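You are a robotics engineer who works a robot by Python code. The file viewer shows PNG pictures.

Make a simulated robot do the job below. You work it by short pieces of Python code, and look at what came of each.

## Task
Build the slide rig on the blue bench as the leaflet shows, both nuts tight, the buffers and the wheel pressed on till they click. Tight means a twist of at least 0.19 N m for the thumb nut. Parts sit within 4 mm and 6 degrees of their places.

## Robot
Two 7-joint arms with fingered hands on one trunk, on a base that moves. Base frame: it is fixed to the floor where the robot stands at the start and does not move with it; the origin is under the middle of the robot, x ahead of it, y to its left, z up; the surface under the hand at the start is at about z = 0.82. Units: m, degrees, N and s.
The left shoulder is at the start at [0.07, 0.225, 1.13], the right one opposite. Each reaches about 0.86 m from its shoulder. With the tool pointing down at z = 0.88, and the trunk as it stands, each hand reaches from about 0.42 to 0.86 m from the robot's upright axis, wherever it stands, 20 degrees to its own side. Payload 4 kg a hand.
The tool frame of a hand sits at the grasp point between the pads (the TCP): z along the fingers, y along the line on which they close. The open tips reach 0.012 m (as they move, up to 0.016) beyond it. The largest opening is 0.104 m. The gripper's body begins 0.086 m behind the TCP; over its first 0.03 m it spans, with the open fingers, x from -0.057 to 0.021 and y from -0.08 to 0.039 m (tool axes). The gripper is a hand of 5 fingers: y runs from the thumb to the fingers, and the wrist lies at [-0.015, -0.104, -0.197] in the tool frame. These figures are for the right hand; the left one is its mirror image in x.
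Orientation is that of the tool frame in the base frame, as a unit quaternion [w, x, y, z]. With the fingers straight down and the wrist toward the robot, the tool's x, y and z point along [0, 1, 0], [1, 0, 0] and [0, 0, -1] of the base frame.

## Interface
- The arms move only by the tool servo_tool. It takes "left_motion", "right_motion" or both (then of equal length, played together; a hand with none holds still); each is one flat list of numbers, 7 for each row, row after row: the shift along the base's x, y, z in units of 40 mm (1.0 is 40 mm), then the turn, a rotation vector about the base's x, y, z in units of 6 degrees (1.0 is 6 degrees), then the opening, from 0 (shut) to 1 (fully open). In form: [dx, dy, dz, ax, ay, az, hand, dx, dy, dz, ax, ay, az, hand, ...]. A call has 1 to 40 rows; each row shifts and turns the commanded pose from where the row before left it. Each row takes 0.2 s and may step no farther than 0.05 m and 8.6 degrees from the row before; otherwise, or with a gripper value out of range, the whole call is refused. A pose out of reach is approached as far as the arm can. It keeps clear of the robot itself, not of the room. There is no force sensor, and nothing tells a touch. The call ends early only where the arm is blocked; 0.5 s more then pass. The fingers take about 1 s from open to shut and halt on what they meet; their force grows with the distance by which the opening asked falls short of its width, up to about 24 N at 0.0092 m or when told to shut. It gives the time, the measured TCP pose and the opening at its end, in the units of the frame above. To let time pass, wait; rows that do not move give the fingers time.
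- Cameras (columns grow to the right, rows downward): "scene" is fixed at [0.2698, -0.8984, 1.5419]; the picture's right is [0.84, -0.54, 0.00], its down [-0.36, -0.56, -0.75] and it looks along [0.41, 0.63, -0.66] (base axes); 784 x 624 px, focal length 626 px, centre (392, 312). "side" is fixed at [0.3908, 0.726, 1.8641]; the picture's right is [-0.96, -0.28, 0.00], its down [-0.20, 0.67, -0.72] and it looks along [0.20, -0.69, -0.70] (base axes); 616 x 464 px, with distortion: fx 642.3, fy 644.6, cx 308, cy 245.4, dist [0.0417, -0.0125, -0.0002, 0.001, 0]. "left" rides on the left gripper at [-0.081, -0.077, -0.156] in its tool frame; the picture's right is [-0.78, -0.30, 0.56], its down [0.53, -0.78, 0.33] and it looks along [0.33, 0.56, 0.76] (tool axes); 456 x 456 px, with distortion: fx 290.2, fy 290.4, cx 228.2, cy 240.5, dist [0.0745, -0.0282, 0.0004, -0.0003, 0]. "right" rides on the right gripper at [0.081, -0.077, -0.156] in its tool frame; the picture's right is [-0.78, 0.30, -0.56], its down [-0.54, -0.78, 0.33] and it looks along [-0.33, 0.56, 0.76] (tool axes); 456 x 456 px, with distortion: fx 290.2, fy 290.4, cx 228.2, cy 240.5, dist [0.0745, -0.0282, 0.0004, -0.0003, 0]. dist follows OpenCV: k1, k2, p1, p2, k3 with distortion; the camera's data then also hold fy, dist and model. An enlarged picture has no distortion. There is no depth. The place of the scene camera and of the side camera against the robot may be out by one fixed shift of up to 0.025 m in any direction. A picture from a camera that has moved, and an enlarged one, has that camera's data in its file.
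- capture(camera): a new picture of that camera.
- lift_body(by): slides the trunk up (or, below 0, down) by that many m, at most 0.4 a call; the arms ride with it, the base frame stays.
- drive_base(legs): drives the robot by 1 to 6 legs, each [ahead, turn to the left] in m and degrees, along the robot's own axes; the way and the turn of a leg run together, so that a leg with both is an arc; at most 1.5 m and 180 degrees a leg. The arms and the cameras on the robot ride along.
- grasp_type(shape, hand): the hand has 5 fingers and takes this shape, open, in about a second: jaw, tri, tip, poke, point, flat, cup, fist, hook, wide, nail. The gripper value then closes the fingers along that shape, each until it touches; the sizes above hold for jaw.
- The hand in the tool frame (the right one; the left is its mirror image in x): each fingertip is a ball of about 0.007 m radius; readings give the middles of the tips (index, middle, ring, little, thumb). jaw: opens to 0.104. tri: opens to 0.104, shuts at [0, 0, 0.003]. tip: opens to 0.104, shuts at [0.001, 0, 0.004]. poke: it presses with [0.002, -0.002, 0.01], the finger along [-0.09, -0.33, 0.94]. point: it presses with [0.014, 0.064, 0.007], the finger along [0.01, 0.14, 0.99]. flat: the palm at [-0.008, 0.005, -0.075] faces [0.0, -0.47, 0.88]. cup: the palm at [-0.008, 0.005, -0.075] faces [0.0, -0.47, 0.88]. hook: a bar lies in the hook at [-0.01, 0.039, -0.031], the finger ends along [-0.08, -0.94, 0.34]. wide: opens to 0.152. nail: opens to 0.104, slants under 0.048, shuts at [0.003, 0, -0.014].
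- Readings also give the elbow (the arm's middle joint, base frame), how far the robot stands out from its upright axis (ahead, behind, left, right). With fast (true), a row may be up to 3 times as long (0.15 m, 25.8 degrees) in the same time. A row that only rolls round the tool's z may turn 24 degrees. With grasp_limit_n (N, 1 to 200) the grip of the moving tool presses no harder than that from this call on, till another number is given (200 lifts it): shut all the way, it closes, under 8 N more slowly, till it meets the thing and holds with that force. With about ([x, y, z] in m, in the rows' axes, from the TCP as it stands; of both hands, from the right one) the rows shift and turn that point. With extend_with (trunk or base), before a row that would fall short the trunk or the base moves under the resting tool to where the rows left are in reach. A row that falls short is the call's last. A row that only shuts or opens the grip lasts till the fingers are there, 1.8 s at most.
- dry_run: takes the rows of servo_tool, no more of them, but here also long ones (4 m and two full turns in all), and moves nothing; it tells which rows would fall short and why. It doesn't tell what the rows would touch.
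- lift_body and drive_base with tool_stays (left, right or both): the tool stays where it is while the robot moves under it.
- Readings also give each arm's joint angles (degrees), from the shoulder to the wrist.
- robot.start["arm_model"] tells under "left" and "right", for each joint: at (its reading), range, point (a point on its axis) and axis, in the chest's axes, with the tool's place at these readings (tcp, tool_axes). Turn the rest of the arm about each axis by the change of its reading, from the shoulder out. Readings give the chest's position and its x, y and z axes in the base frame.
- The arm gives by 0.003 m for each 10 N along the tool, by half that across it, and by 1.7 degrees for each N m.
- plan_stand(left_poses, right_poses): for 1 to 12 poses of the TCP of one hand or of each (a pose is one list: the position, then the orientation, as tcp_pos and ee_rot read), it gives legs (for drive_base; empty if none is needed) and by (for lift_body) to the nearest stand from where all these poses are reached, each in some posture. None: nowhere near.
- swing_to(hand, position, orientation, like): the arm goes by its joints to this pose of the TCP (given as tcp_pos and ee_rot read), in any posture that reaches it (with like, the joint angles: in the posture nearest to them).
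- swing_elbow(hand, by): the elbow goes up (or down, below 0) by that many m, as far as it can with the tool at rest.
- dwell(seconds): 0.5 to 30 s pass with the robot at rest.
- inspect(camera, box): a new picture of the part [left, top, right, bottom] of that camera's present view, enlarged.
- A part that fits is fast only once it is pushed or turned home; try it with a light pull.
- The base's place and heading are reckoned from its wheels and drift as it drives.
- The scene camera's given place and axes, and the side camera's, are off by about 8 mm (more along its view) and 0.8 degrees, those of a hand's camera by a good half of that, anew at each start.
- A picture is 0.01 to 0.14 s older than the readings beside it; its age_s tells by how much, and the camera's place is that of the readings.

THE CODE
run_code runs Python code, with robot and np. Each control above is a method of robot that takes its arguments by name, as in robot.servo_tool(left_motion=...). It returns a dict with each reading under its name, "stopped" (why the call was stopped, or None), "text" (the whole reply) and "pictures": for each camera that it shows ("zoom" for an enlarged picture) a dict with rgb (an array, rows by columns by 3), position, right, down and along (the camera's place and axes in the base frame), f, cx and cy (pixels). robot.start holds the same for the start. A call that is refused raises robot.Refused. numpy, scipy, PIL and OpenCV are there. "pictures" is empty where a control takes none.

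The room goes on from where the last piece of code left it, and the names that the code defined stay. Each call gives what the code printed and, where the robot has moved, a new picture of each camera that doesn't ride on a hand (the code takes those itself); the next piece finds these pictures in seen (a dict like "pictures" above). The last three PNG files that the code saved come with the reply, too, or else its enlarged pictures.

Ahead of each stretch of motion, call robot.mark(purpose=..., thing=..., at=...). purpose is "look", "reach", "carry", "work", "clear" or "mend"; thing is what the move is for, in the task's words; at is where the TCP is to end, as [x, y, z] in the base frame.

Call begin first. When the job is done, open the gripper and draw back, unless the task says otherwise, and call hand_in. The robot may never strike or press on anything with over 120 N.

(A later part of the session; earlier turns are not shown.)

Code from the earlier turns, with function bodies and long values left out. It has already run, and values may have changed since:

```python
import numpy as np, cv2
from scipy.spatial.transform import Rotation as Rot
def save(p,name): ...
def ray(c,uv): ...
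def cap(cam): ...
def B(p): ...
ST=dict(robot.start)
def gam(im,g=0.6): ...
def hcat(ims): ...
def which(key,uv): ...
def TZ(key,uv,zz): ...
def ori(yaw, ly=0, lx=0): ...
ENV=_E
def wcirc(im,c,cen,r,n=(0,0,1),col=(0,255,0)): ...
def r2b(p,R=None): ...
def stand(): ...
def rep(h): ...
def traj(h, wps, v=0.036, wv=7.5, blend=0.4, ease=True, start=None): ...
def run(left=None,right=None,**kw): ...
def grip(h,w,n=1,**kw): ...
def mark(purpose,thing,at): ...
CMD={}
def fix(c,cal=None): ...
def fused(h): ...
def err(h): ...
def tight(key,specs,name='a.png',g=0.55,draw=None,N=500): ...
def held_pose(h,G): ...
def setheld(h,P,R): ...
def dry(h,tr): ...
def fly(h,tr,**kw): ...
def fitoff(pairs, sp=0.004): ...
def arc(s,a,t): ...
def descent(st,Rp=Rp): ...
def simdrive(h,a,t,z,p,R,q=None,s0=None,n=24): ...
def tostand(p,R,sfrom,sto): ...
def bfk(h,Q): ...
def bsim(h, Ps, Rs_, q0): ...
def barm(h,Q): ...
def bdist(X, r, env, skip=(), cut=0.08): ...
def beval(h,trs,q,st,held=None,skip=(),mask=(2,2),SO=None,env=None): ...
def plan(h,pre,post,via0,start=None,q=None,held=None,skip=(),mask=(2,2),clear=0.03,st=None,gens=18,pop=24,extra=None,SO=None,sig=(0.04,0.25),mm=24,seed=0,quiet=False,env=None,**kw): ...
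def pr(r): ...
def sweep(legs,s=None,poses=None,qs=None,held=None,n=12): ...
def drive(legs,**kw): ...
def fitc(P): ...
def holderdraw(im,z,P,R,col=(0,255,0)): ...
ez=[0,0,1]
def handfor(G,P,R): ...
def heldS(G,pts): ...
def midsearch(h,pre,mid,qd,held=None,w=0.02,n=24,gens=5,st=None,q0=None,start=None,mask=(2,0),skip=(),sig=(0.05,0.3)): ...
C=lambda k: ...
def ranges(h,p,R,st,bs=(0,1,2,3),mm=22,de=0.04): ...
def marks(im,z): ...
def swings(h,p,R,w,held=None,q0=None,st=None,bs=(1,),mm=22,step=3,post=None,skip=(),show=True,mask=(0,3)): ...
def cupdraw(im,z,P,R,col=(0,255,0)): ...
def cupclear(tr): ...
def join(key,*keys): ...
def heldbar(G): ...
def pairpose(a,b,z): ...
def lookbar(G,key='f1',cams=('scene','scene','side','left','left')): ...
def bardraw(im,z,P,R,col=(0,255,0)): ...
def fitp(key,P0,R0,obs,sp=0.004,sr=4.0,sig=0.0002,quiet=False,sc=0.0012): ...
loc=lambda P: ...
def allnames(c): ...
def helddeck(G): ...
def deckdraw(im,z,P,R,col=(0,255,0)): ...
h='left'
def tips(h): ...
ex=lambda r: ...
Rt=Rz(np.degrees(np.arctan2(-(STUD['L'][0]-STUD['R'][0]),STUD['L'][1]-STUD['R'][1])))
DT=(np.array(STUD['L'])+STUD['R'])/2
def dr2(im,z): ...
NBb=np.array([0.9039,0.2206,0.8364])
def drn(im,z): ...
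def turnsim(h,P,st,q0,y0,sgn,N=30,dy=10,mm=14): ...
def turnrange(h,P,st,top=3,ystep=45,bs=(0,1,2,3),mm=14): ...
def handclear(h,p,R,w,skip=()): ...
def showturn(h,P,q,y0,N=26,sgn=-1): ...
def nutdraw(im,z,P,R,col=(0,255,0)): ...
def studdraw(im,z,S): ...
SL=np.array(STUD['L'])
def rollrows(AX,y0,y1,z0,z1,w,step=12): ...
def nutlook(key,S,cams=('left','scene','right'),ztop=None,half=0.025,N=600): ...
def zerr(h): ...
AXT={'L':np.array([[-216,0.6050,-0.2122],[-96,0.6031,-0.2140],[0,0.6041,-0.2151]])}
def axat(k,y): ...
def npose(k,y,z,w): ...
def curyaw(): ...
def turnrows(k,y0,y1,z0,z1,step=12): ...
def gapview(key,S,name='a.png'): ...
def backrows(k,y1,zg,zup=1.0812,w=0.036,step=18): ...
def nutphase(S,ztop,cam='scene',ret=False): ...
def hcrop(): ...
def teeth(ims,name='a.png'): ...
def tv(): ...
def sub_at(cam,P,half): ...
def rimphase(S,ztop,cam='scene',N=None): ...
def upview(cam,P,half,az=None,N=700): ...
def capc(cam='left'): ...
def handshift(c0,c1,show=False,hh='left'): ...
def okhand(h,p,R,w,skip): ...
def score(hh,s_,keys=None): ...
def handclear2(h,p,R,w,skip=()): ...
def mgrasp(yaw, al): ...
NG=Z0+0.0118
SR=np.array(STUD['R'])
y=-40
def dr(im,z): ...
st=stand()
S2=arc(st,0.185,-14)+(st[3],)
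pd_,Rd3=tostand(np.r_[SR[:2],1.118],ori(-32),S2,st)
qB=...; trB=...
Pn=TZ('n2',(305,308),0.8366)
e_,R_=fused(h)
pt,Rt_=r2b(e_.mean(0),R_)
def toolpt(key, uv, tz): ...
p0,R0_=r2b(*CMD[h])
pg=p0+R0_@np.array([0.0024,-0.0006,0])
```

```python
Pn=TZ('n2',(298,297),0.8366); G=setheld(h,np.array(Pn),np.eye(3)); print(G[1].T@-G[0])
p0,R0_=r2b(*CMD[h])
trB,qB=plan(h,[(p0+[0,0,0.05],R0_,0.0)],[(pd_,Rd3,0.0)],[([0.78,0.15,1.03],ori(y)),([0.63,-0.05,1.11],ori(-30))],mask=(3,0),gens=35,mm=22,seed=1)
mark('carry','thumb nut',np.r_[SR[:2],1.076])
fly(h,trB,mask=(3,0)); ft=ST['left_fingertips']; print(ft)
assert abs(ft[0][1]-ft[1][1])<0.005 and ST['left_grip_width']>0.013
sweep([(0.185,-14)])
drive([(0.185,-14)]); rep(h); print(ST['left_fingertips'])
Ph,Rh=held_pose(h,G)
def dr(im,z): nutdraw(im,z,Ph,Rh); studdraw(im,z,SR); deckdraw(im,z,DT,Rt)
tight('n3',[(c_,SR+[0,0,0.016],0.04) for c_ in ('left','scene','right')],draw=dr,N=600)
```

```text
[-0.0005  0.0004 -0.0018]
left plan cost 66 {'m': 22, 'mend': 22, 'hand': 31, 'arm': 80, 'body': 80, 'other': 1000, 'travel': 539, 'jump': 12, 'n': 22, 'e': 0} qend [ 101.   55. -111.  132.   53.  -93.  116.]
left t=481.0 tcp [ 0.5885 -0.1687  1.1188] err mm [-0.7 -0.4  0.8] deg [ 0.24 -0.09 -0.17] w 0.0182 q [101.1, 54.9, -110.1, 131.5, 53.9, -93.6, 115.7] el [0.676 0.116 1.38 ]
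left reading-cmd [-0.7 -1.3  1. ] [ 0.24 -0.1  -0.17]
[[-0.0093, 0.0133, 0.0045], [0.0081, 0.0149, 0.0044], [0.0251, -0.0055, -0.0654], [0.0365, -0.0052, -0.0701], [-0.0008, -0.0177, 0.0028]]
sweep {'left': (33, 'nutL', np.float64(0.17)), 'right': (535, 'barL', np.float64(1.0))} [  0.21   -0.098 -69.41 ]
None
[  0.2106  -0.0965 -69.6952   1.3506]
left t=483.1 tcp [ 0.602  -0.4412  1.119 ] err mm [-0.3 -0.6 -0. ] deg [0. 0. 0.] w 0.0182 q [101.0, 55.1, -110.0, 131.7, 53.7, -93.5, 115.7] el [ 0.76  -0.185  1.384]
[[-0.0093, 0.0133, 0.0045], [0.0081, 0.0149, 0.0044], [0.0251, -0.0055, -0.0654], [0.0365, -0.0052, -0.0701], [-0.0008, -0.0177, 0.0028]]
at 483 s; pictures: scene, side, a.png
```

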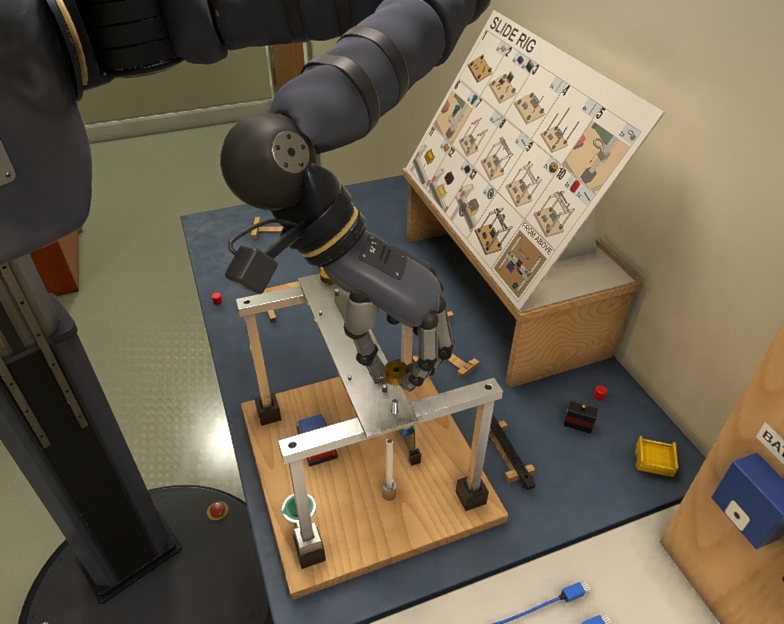

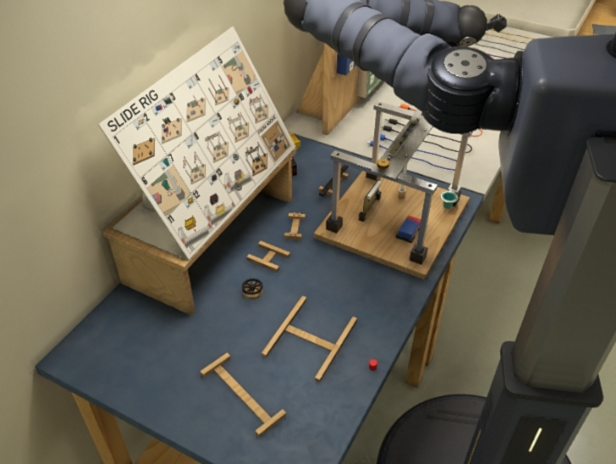

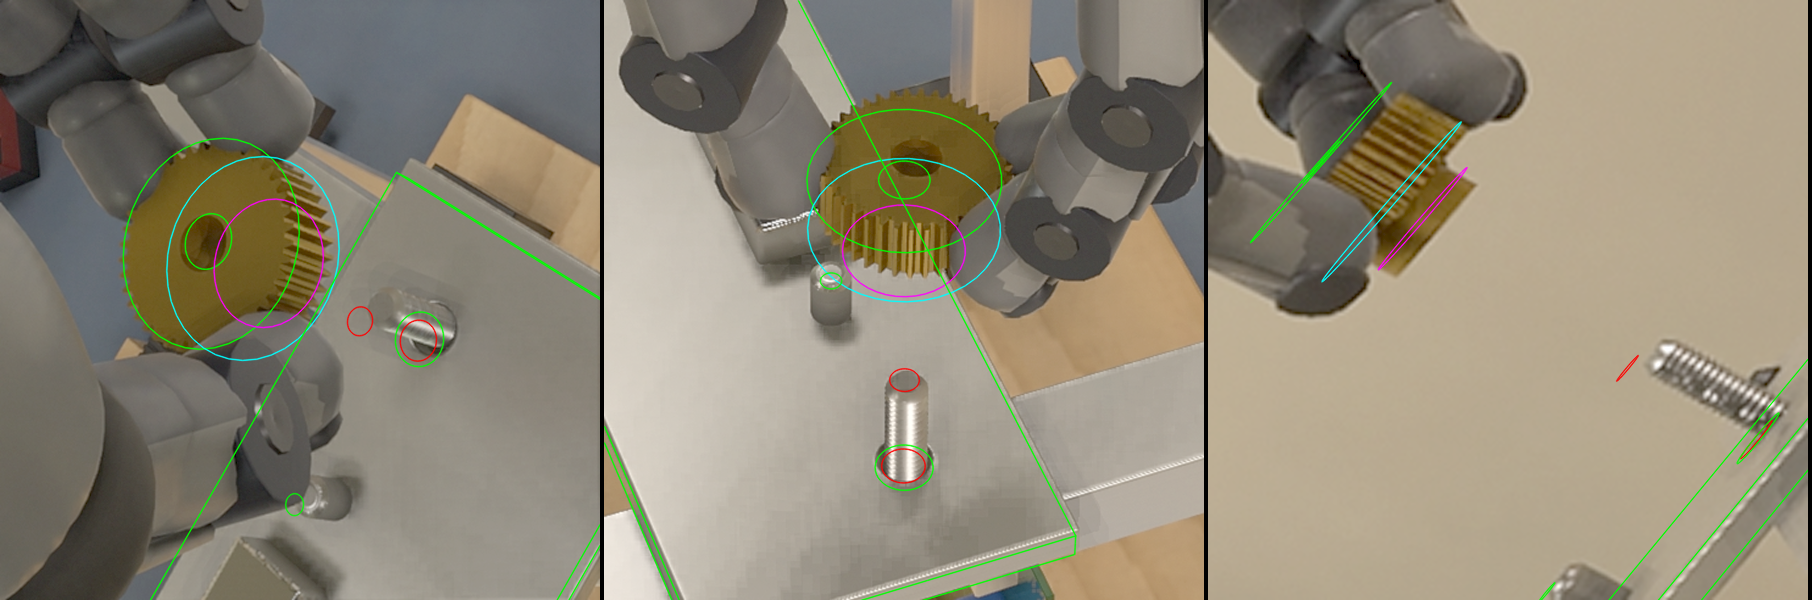

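```python
pts=[('left',C('shaft'),0.03),('left',C('cFR_fr'),0.03),('right',SL,0.03),('right',C('cNR_nr'),0.04)]
def drk(im,z):
    for c_,P,_ in pts: wcirc(im,z,np.array(P),0.002,ez,(255,0,0))
print([np.round(p[1],4) for p in pts])
tight('o1',pts,draw=drk,N=490)
save(hcat([gam(cap('left')['rgb'],0.55),gam(cap('right')['rgb'],0.55)]),'b.png')
```

```text
[array([ 0.9185, -0.3739,  0.8654]), array([ 0.7192, -0.4463,  0.8702]), array([ 0.6049, -0.2138,  1.0768]), array([ 0.4902, -0.446 ,  0.8699])]
at 483 s; pictures: a.png, b.png
```

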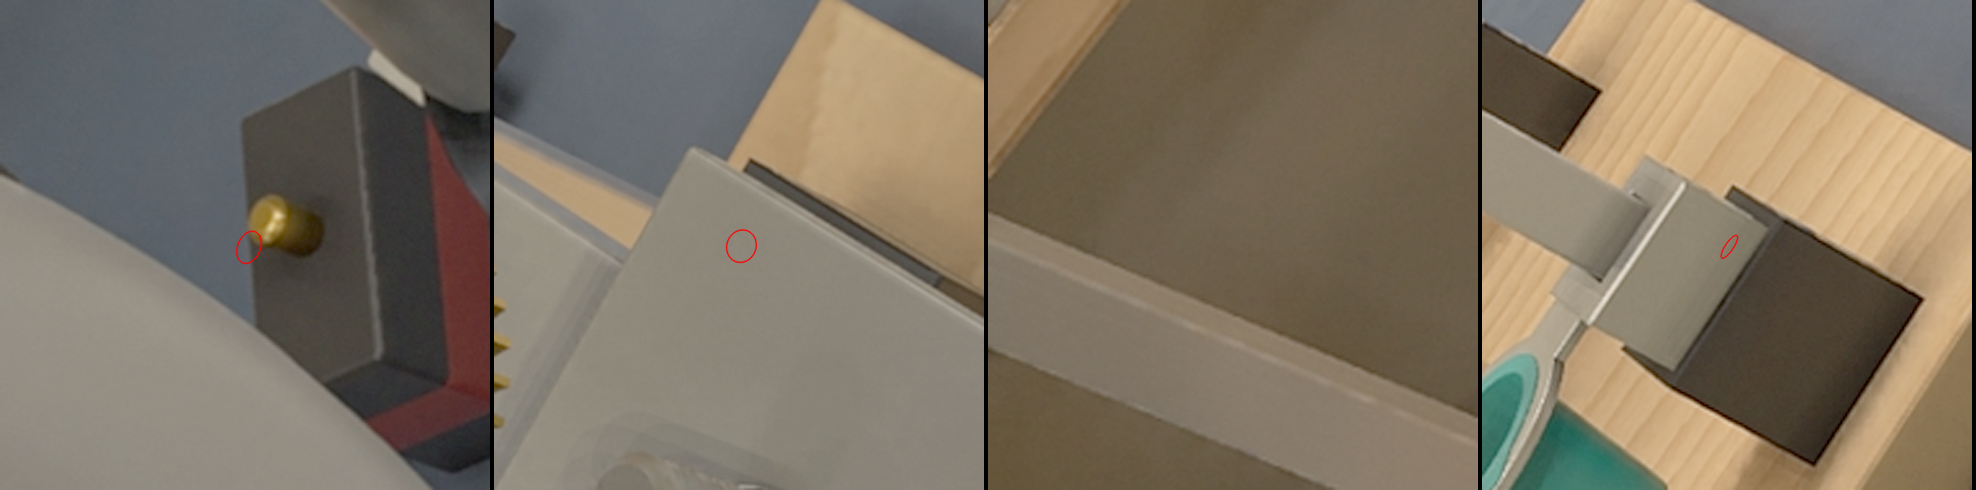

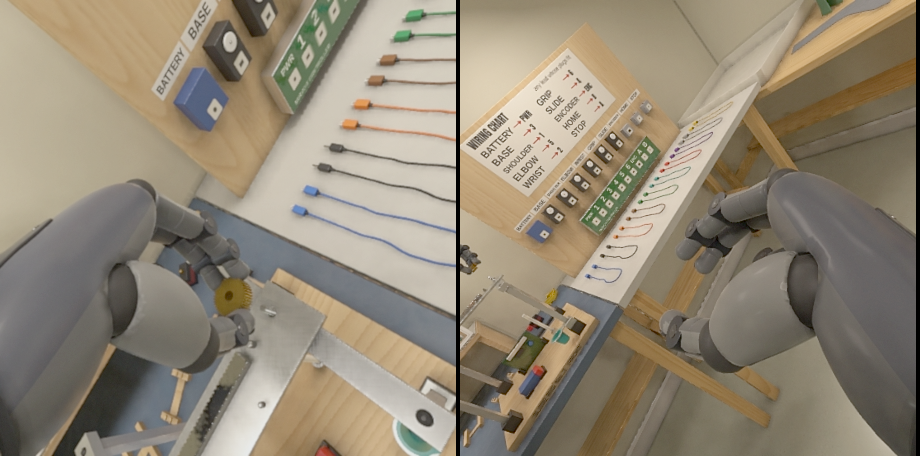

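```python
SRt=np.r_[SR[:2],1.0762]
fitoff([('n3',(381,303),SRt),('n3',(314,492),DT+[0,-0.083,0.0085]),('o1',(268,214),C('shaft')),('o1',(1785,219),C('cNR_nr'))])
Ph,Rh=held_pose(h,G); print(Ph)
obs=[('p',[0,0,0],(208,243),(916,157)),('p',[0,0,-0.0139],(1435,231)),('k',SRt,(381,303)),('k',SRt,(1652,352)),('k',SRt,(905,381))]
Pn,Rn=fitp('n3',Ph,Rh,obs,sp=0.003,sr=1.5,sc=0.002); print((Pn-SRt).round(4))
print(TZ('n3',(905,381),1.0762)-SRt)
```

```text
drift mm [3.8 5. ] deg -0.1 res [1.4 1.6 1.5 5. ] (np.float64(0.21329084420843933), np.float64(-0.09085817983356616), np.float64(-69.7913244523037), np.float64(1.3505999999999998))
[ 0.6044 -0.4362  1.1208]
fit [ 0.6054 -0.437   1.1195] d mm [ 1.  -0.8 -1.4] deg [-0.8 -0.  -0. ] sd [0.2 0.2 0.3] [1.1 1.5 1.5] cams [-1.8 -1.6  2.3  0.9 -1.6  0.4] 
  res [ 0.   0.3  0.1  0.  -0.2 -0.1 -0.  -0.1 -0.1 -0.  -0.3 -0.   0.   0.1  0.1  0.1 -0.1 -0.1]
[0.0012 0.0003 0.0433]
[0.0002 0.0001 0.    ]
at 483 s; pictures: none, as the robot has not moved
```

```python
G=setheld(h,Pn,np.eye(3)); SRt=SRt+[0.0002,0.0001,0]
a=handfor(G,SRt+[0,0,0.0139+0.002],np.eye(3))
run(left=traj(h,[(a[0],a[1],0.0,0.3)])); err(h); print(ST['left_fingertips'])
Ph,Rh=held_pose(h,G)
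def dr(im,z): nutdraw(im,z,Ph,Rh); studdraw(im,z,SRt)
tight('n4',[(c_,SRt+[0,0,0.002],0.025) for c_ in ('left','scene','right')],draw=dr,N=600)
save(upview('right',SRt+[0,0,0.002],0.022),'b.png')
```

```text
left t=484.0 tcp [ 0.6031 -0.4371  1.0899] err mm [-0.3 -1.3 -1.8] deg [-0.  0.  0.] w 0.0182 q [97.2, 54.2, -111.6, 130.7, 49.4, -92.1, 117.8] el [ 0.761 -0.187  1.367]
left reading-cmd (bench axes) [[-0.4, -1.3, -1.8], [-0.7, -1.1, -1.0], [0.1, -0.5, -1.0]] mean [-0.3 -1.  -1.2]
[[-0.0093, 0.0133, 0.0045], [0.0081, 0.0149, 0.0044], [0.0251, -0.0055, -0.0654], [0.0365, -0.0052, -0.0701], [-0.0008, -0.0177, 0.0028]]
elev 3.6 px/mm 15.909090909090908
at 484 s; pictures: scene, side, a.png, b.png
```

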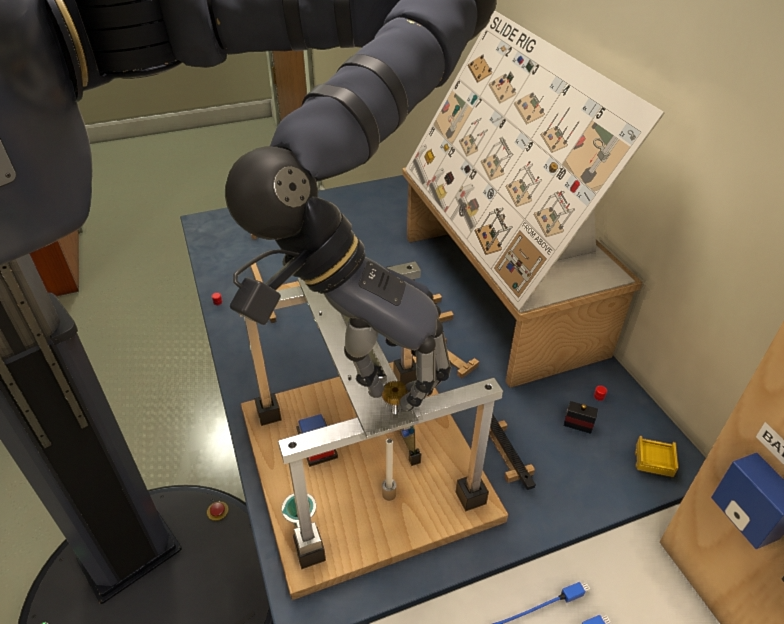

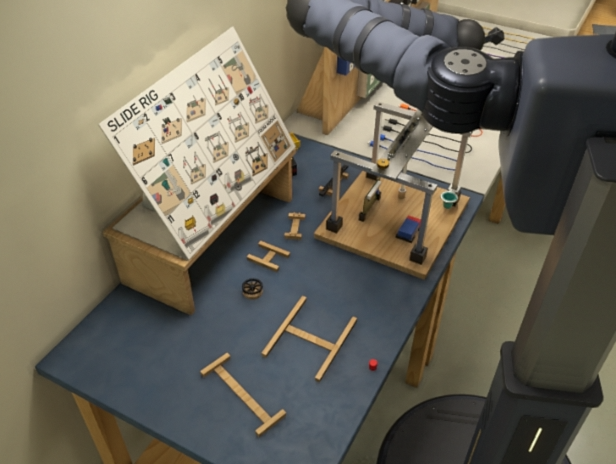

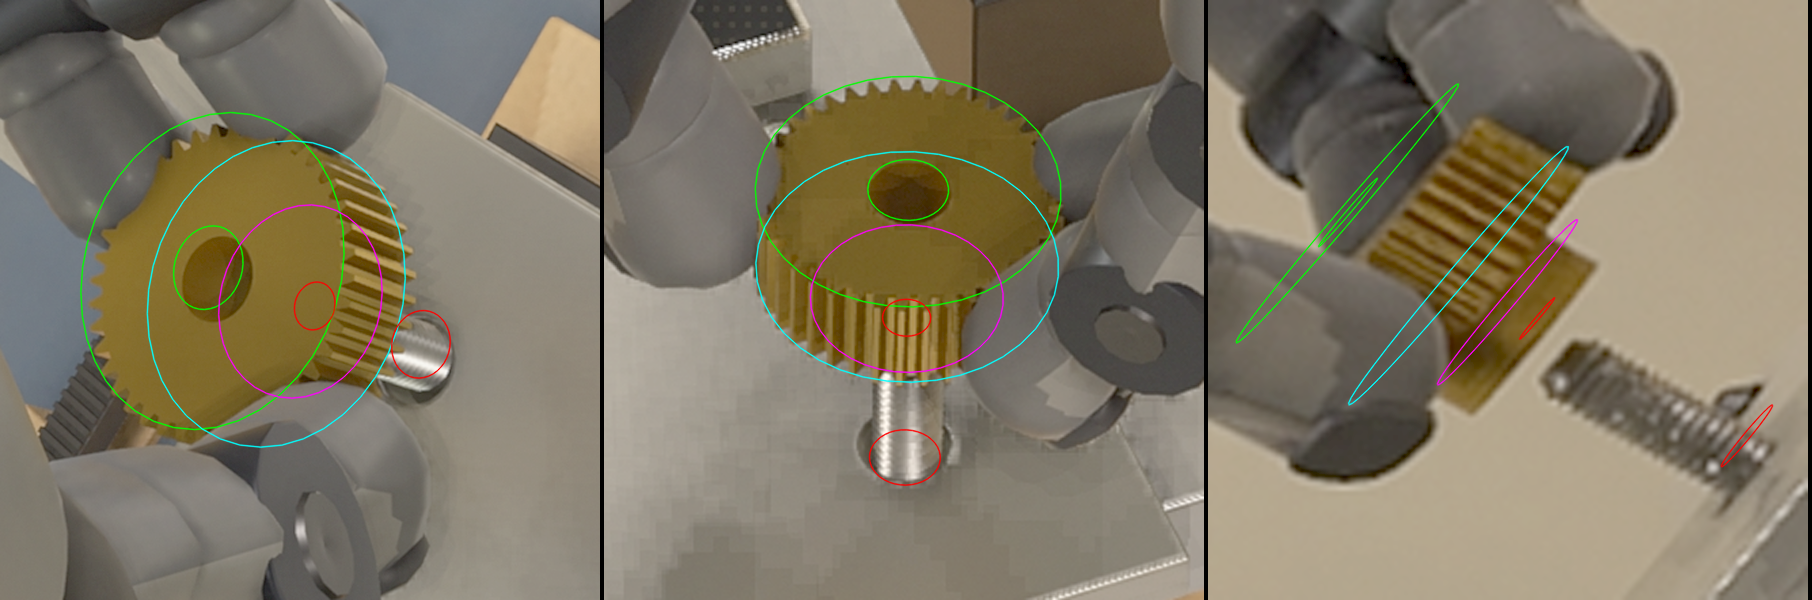

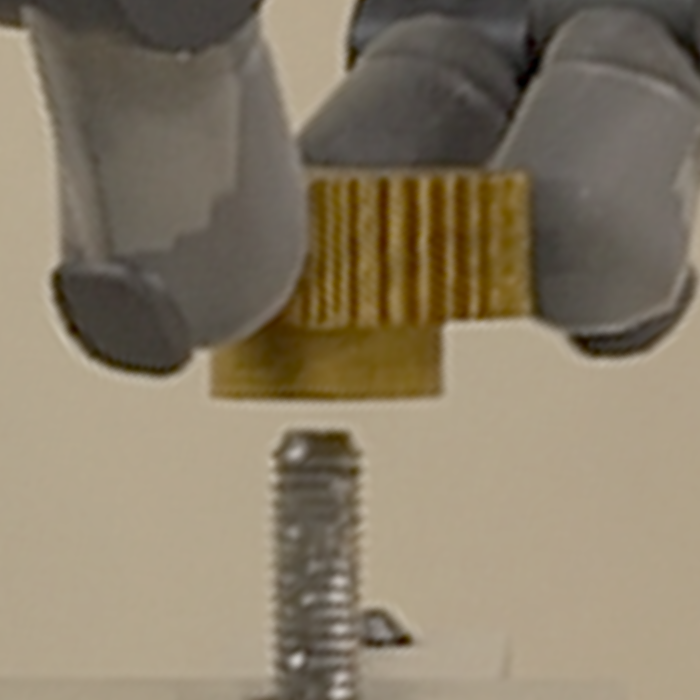

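```python
p0,R0_=r2b(*CMD[h]); p1=p0+[0.0002,0.0006,0]
run(left=[(p1+[0,0,-0.001],R0_,0.0),(p1+[0,0,-0.003],R0_,0.0),(p1+[0,0,-0.005],R0_,0.0),(p1+[0,0,-0.007],R0_,0.0)]); ze=zerr(h); print(ze)
if ze<0.5:
    run(left=[(p1+[0,0,-0.010],R0_,0.0),(p1+[0,0,-0.013],R0_,0.0),(p1+[0,0,-0.015],R0_,0.0),(p1+[0,0,-0.0164],R0_,0.0)]); err(h)
print(ST['left_fingertips'])
gapview('n5',SRt); save(upview('right',SRt+[0,0,-0.008],0.022),'b.png')
```

```text
left t=485.1 tcp [ 0.6038 -0.4349  1.0837] err mm [ 0.2  0.3 -1. ] deg [-0. -0.  0.] w 0.0182 q [96.2, 54.3, -112.1, 130.6, 48.2, -91.6, 118.1] el [ 0.763 -0.186  1.367]
-0.8196559932579136
left t=486.3 tcp [ 0.6032 -0.435   1.0752] err mm [-0.4  0.2 -0.1] deg [-0.09 -0.07 -0.  ] w 0.0173 q [94.9, 53.9, -112.5, 130.0, 46.7, -91.1, 118.8] el [ 0.762 -0.187  1.36 ]
left reading-cmd (bench axes) [[-0.4, 0.2, -0.1], [-0.8, -1.2, 0.4], [-0.8, -0.7, -0.5]] mean [-0.7 -0.6 -0.1]
[[-0.0093, 0.0133, 0.0045], [0.0081, 0.0149, 0.0044], [0.0251, -0.0055, -0.0654], [0.0365, -0.0052, -0.0701], [-0.0008, -0.0177, 0.0028]]
elev 4.2 px/mm 15.909090909090908
at 486 s; pictures: scene, side, a.png, b.png
```

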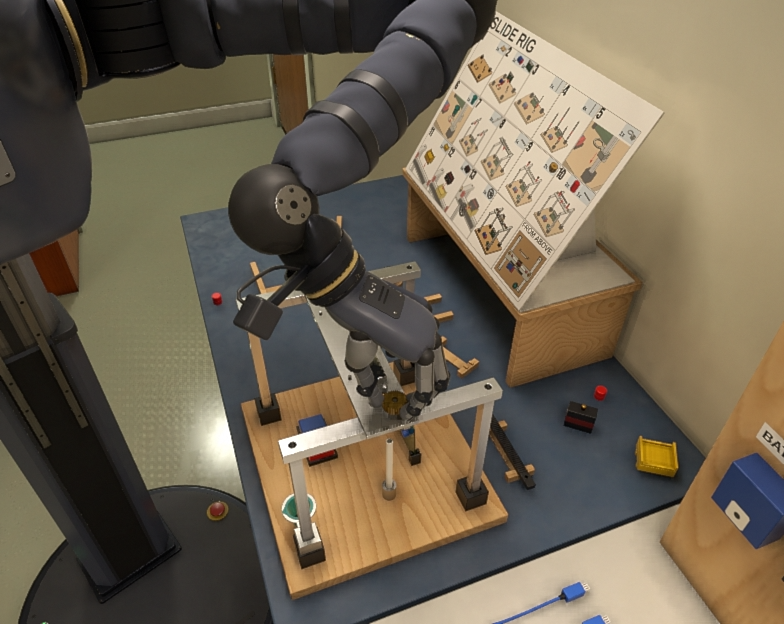

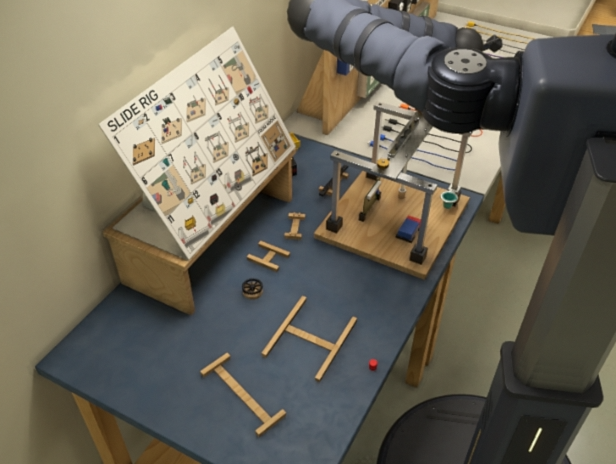

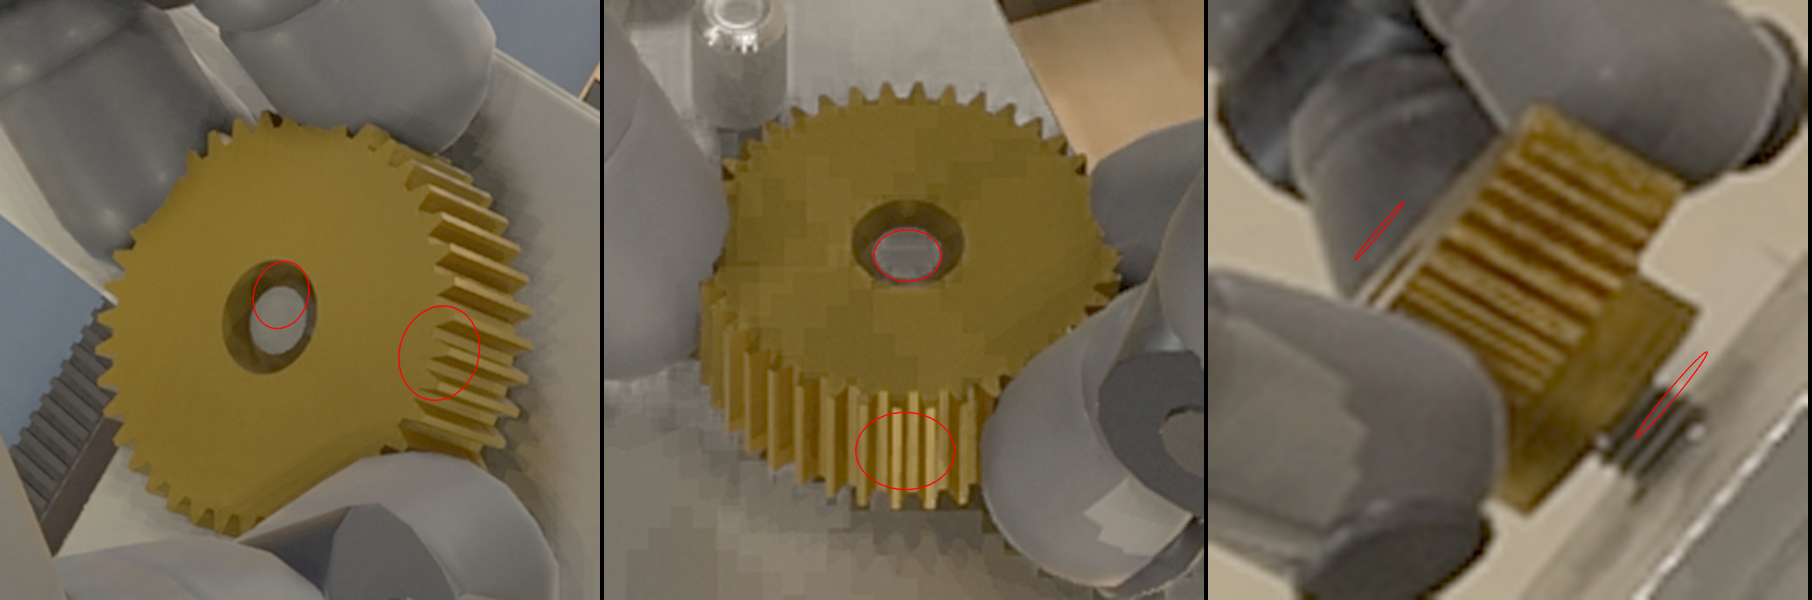

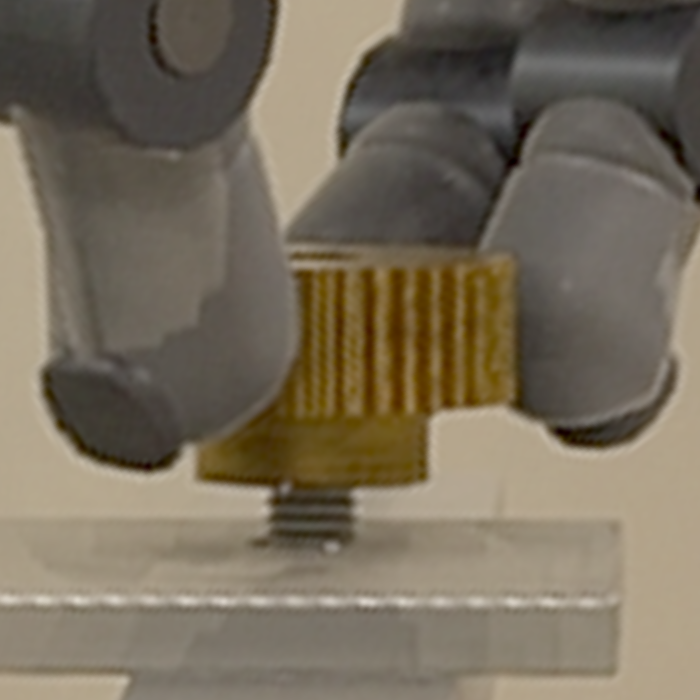

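```python
NT=np.array([0.0015,-0.0008,0.0]); pc,Rc=r2b(*CMD[h]); AX=pc+Rc@NT; y0=curyaw(); print(AX,y0)
AXT['R']=np.array([[-230,AX[0],AX[1]],[-130,AX[0],AX[1]],[-20,AX[0],AX[1]]])
zg=pc[2]-0.0007
tt=[npose('R',y0-3,zg,0.0)]+turnrows('R',y0-3,-226,zg,zg)
print(dry(h,tt)); r=beval(h,[tt],np.radians(ST['left_joint angles']),stand(),skip=('deck','studR','barR','rail'))[0]; pr(r); print(r['mv'].round())
mark('work','thumb nut',pc)
run(left=tt,grasp_limit_n=10); err(h); print(ST['left_fingertips'])
gapview('n6',SRt); save(upview('right',SRt+[0,0,-0.008],0.022),'b.png')
```

```text
[ 0.6037 -0.4335  1.0753] -32.37151820088669
None
{'m': 21, 'mend': 24, 'hand': 72, 'arm': 80, 'body': 80, 'other': 1000, 'travel': 605, 'jump': 26, 'n': 17, 'e': 0} [  96.   46. -112.   86.  128.  -91. -123.]
[23. 22. 21. 22. 24. 25. 23. 21. 23. 27. 29. 32. 33. 32. 33. 29. 24.]
left t=490.2 tcp [ 0.6035 -0.4328  1.0748] err mm [-0.8 -0.9  0.2] deg [-0.11  0.2   0.03] w 0.0176 q [94.1, 46.0, -110.1, 86.1, 126.7, -91.7, -121.8] el [ 0.742 -0.232  1.361]
left reading-cmd (bench axes) [[-0.8, -0.9, 0.2], [-2.0, -1.9, 0.5], [-1.5, 0.4, 0.2]] mean [-1.4 -0.8  0.3]
[[-0.0092, 0.0131, 0.0025], [0.0081, 0.0149, 0.0044], [0.0251, -0.0055, -0.0654], [0.0365, -0.0052, -0.0701], [-0.0008, -0.0177, 0.0028]]
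elev 4.2 px/mm 15.909090909090908
at 490 s; pictures: scene, side, a.png, b.png
```

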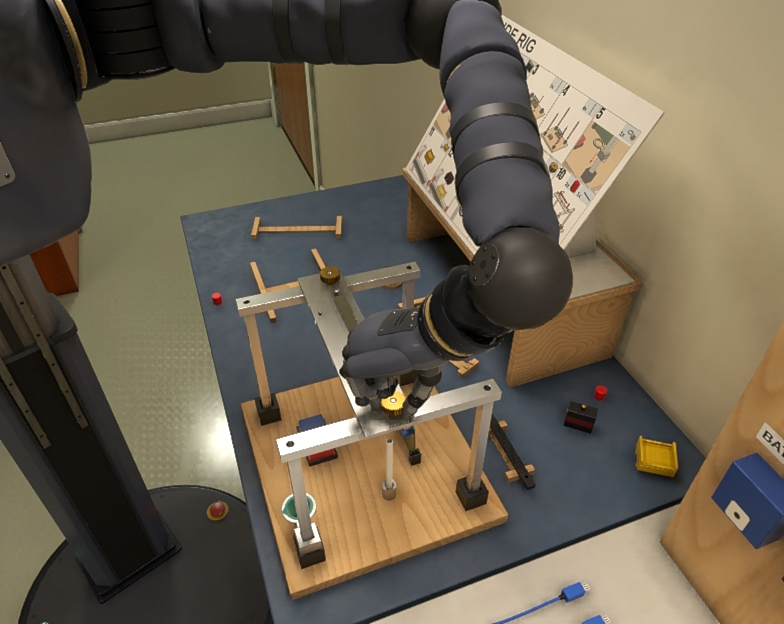

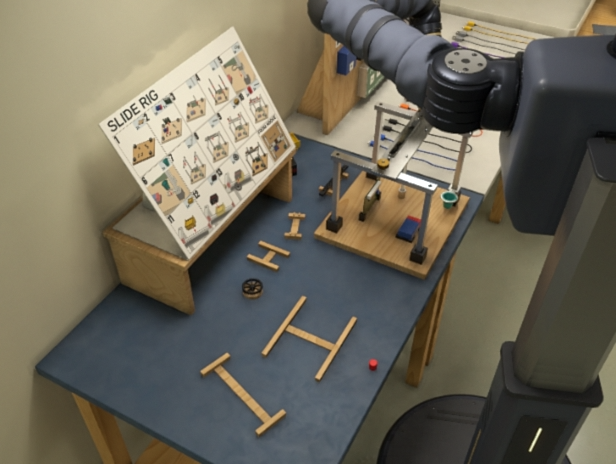

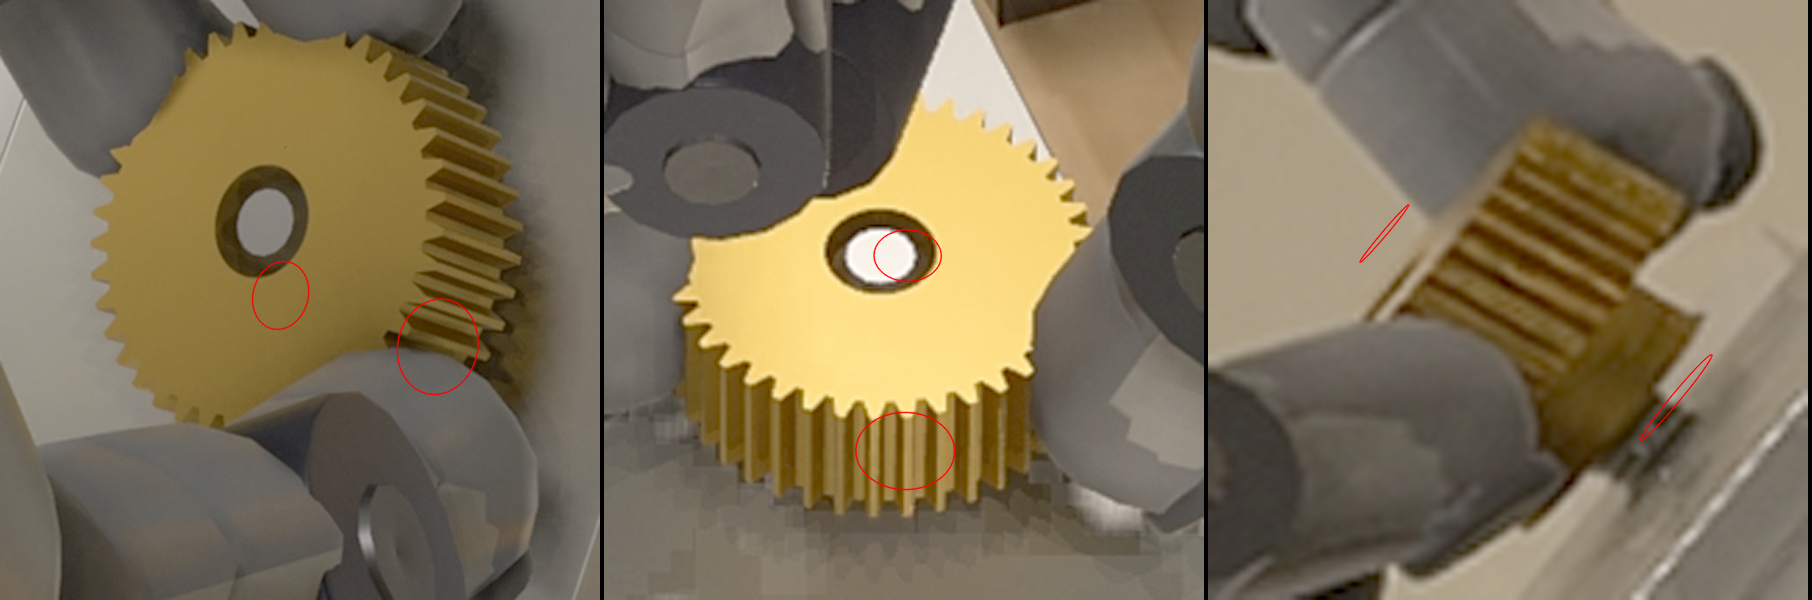

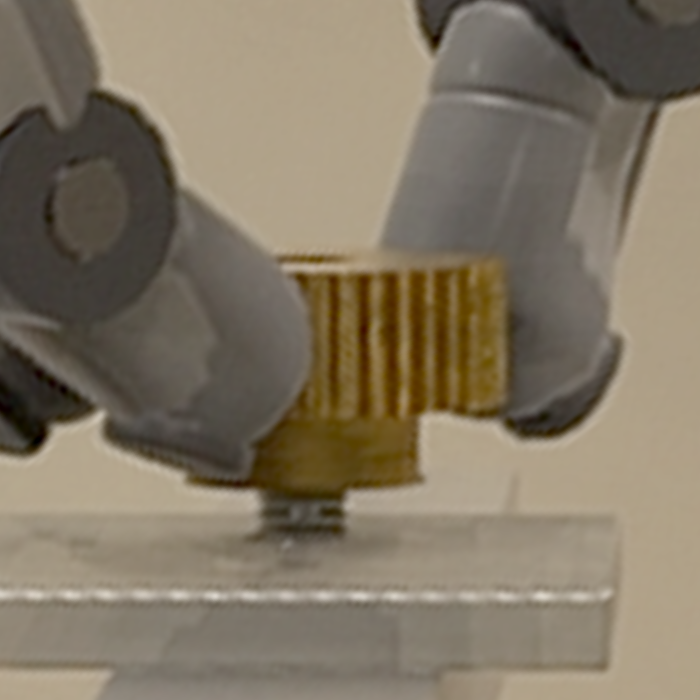

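```python
AXT['R'][0,1]+=0.0015; AXT['R'][1,1]+=0.0004
I=[]
for zg in (1.0748,1.0743,1.0738):
    tb=backrows('R',-20,zg); tt=[(tb[-1][0],tb[-1][1],0.0)]+turnrows('R',-20,-219,zg,zg,step=12.5)
    run(left=tb+tt,grasp_limit_n=12); err(h); print(ST['left_fingertips'])
    I.append(upview('right',SRt+[0,0,-0.008],0.022,N=600))
    if abs(zerr(h))>2.5: break
save(hcat(I),'b.png'); gapview('n7',SRt)
```

```text
left t=499.0 tcp [ 0.6066 -0.4314  1.0739] err mm [ 1.1  0.5 -0.9] deg [-0.29 -0.18  0.13] w 0.0129 q [94.1, 48.4, -109.5, 87.2, 127.6, -88.9, -116.5] el [ 0.75  -0.217  1.356]
left reading-cmd (bench axes) [[1.1, 0.5, -0.9], [1.6, 0.2, -1.2], [1.4, 0.1, -0.2]] mean [ 1.4  0.3 -0.8]
[[-0.008, 0.0049, 0.0033], [0.0082, 0.0154, 0.0038], [0.0244, -0.0041, -0.0655], [0.0367, -0.0061, -0.0698], [-0.0008, -0.0147, 0.0018]]
elev 4.3 px/mm 13.636363636363637
left t=508.4 tcp [ 0.6051 -0.4326  1.0743] err mm [-0.3 -0.8  0. ] deg [-0.16  0.04 -0.12] w 0.0160 q [94.0, 48.0, -110.0, 86.9, 127.8, -88.7, -117.0] el [ 0.75  -0.22   1.361]
left reading-cmd (bench axes) [[-0.3, -0.8, 0.0], [0.6, -1.4, -1.6], [0.7, -0.8, -1.1]] mean [ 0.3 -1.  -0.9]
[[-0.0093, 0.0125, 0.0038], [0.0097, 0.016, 0.0035], [0.0244, -0.0041, -0.0655], [0.0367, -0.0061, -0.0698], [0.0002, -0.0157, 0.0024]]
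elev 4.2 px/mm 13.636363636363637
left t=517.3 tcp [ 0.6037 -0.4331  1.072 ] err mm [-1.8 -1.2 -1.8] deg [-0.1  -0.06 -0.48] w 0.0165 q [93.2, 48.0, -109.0, 86.9, 127.1, -89.0, -116.9] el [ 0.748 -0.222  1.358]
left reading-cmd (bench axes) [[-1.8, -1.2, -1.8], [-0.4, -1.8, -0.9], [-1.6, -0.8, -0.8]] mean [-1.3 -1.3 -1.2]
[[-0.0084, 0.0128, 0.0035], [0.0092, 0.0172, 0.003], [0.0244, -0.0041, -0.0655], [0.0367, -0.0059, -0.0705], [0.0017, -0.015, 0.0027]]
elev 4.2 px/mm 13.636363636363637
at 517 s; pictures: scene, side, b.png, a.png
```

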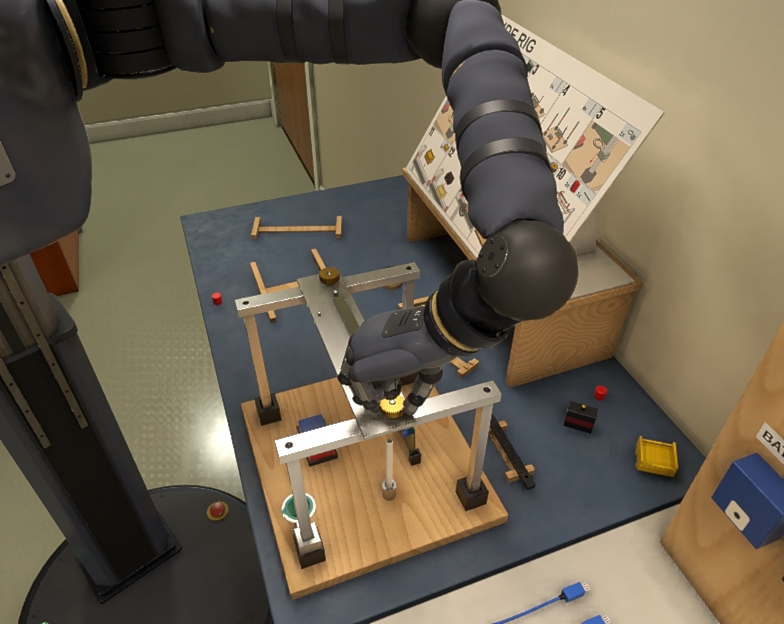

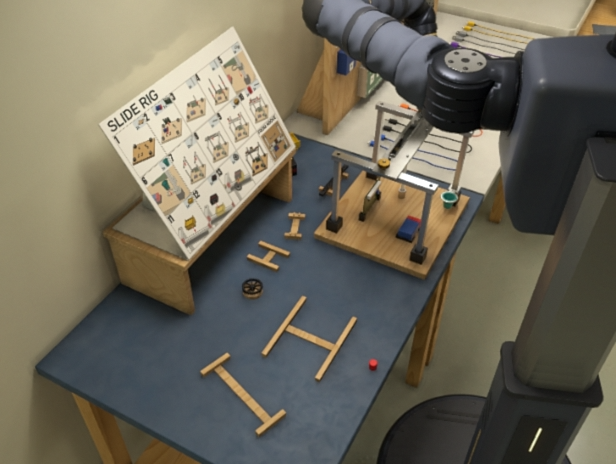

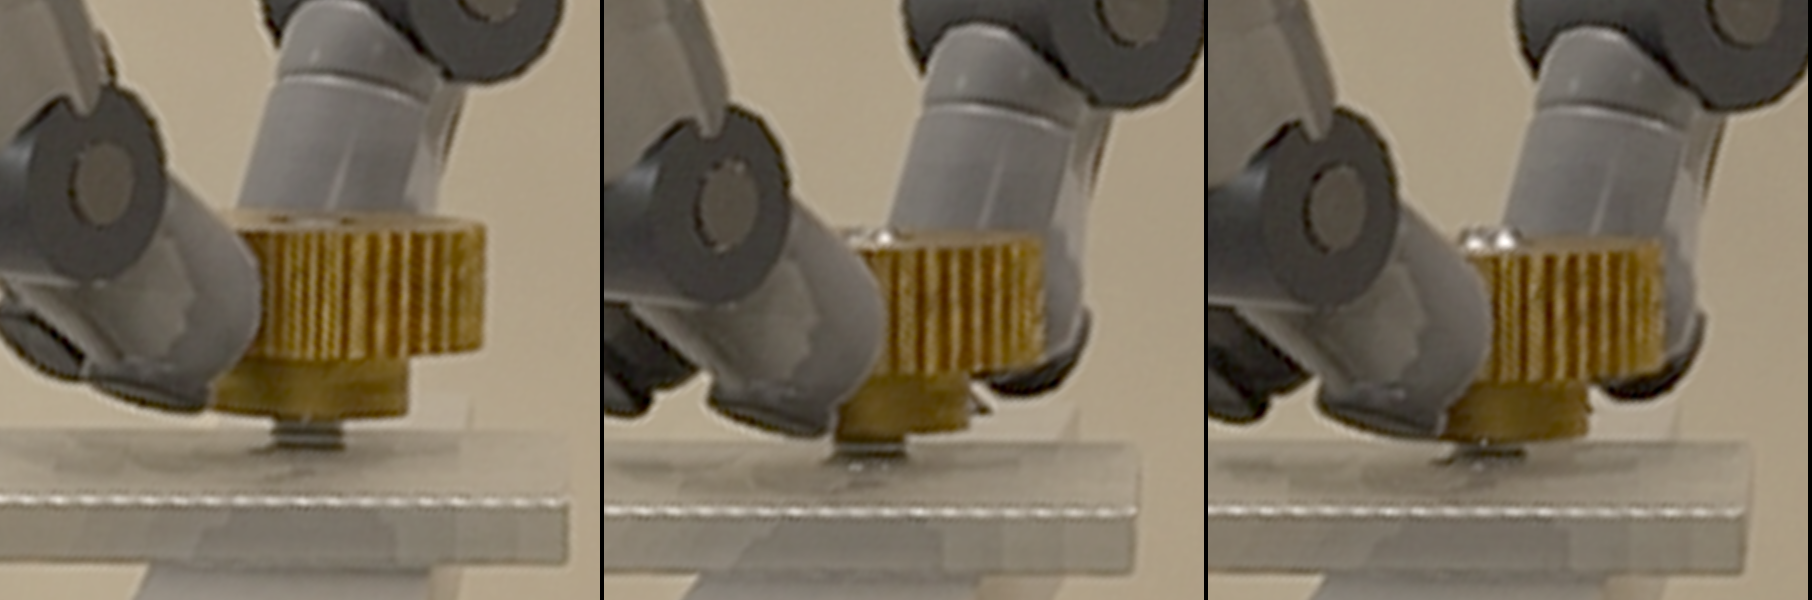

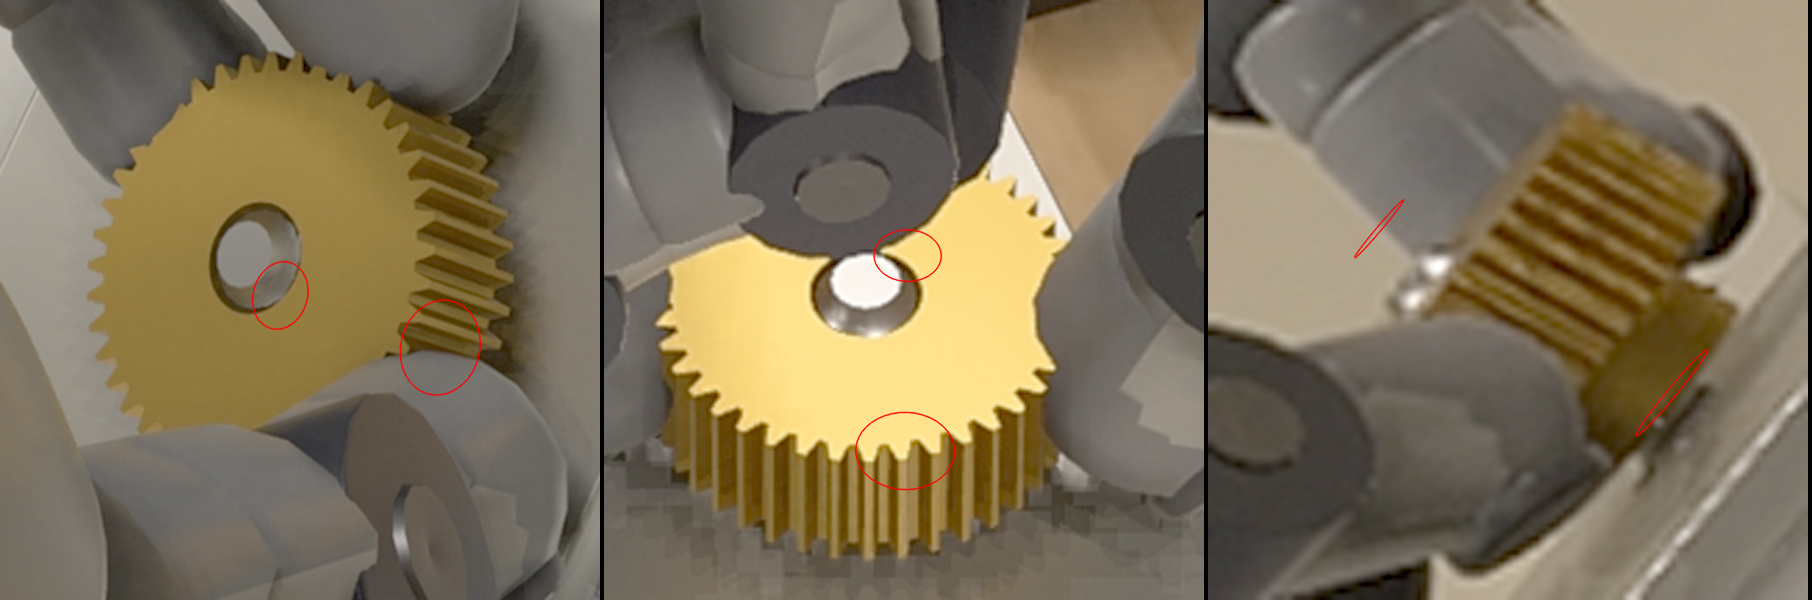

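```python
NT=np.array([0.0015,0.0006,0.0]); AXT['R'][:,1]+=0.0013; AXT['R'][:,2]-=0.0005
I=[]
for zg in (1.0747,1.0743,1.0738):
    tb=backrows('R',-20,zg); tt=[(tb[-1][0],tb[-1][1],0.0)]+turnrows('R',-20,-219,zg,zg,step=12.5)
    run(left=tb+tt,grasp_limit_n=12); err(h); print(ST['left_fingertips'])
    I.append(upview('right',SRt+[0,0,-0.008],0.022,N=600))
    if abs(zerr(h))>2.5: break
save(hcat(I),'b.png'); gapview('n7',SRt)
```

```text
left t=526.1 tcp [ 0.6074 -0.4344  1.0736] err mm [-0.5 -1.1 -1.1] deg [-0.45 -0.15 -0.48] w 0.0157 q [93.6, 48.0, -109.5, 86.4, 127.3, -89.0, -117.6] el [ 0.747 -0.22   1.359]
left reading-cmd (bench axes) [[-0.5, -1.1, -1.1], [0.4, -1.6, -1.0], [-0.9, -0.7, -0.9]] mean [-0.3 -1.1 -1. ]
[[-0.0088, 0.011, 0.0036], [0.0086, 0.0158, 0.0041], [0.0241, -0.0041, -0.0644], [0.0373, -0.0051, -0.0714], [-0.0007, -0.0163, 0.003]]
elev 4.3 px/mm 13.636363636363637
left t=535.1 tcp [ 0.6071 -0.4346  1.0731] err mm [-0.7 -1.4 -1.2] deg [ 0.1   0.06 -0.23] w 0.0167 q [93.4, 47.8, -109.1, 86.0, 127.5, -89.7, -117.3] el [ 0.748 -0.218  1.353]
left reading-cmd (bench axes) [[-0.7, -1.4, -1.2], [-0.7, -1.2, -2.0], [-0.2, -0.3, -0.9]] mean [-0.6 -0.9 -1.4]
[[-0.0089, 0.0123, 0.0028], [0.0092, 0.0163, 0.0032], [0.0258, -0.0056, -0.0651], [0.037, -0.0046, -0.0697], [0.0007, -0.016, 0.0023]]
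elev 4.3 px/mm 13.636363636363637
left t=544.3 tcp [ 0.6085 -0.4344  1.0715] err mm [ 0.7 -1.2 -2.3] deg [ 0.04  0.16 -0.48] w 0.0158 q [94.1, 47.6, -110.1, 85.8, 128.1, -89.4, -117.8] el [ 0.748 -0.225  1.358]
left reading-cmd (bench axes) [[0.7, -1.2, -2.3], [0.5, -0.2, -1.4], [1.3, -0.9, -1.5]] mean [ 0.8 -0.8 -1.7]
[[-0.0083, 0.013, 0.0048], [0.0089, 0.015, 0.0042], [0.0246, -0.004, -0.0653], [0.0369, -0.0054, -0.0717], [-0.0001, -0.0175, 0.0023]]
elev 4.3 px/mm 13.636363636363637
at 544 s; pictures: scene, side, b.png, a.png
```

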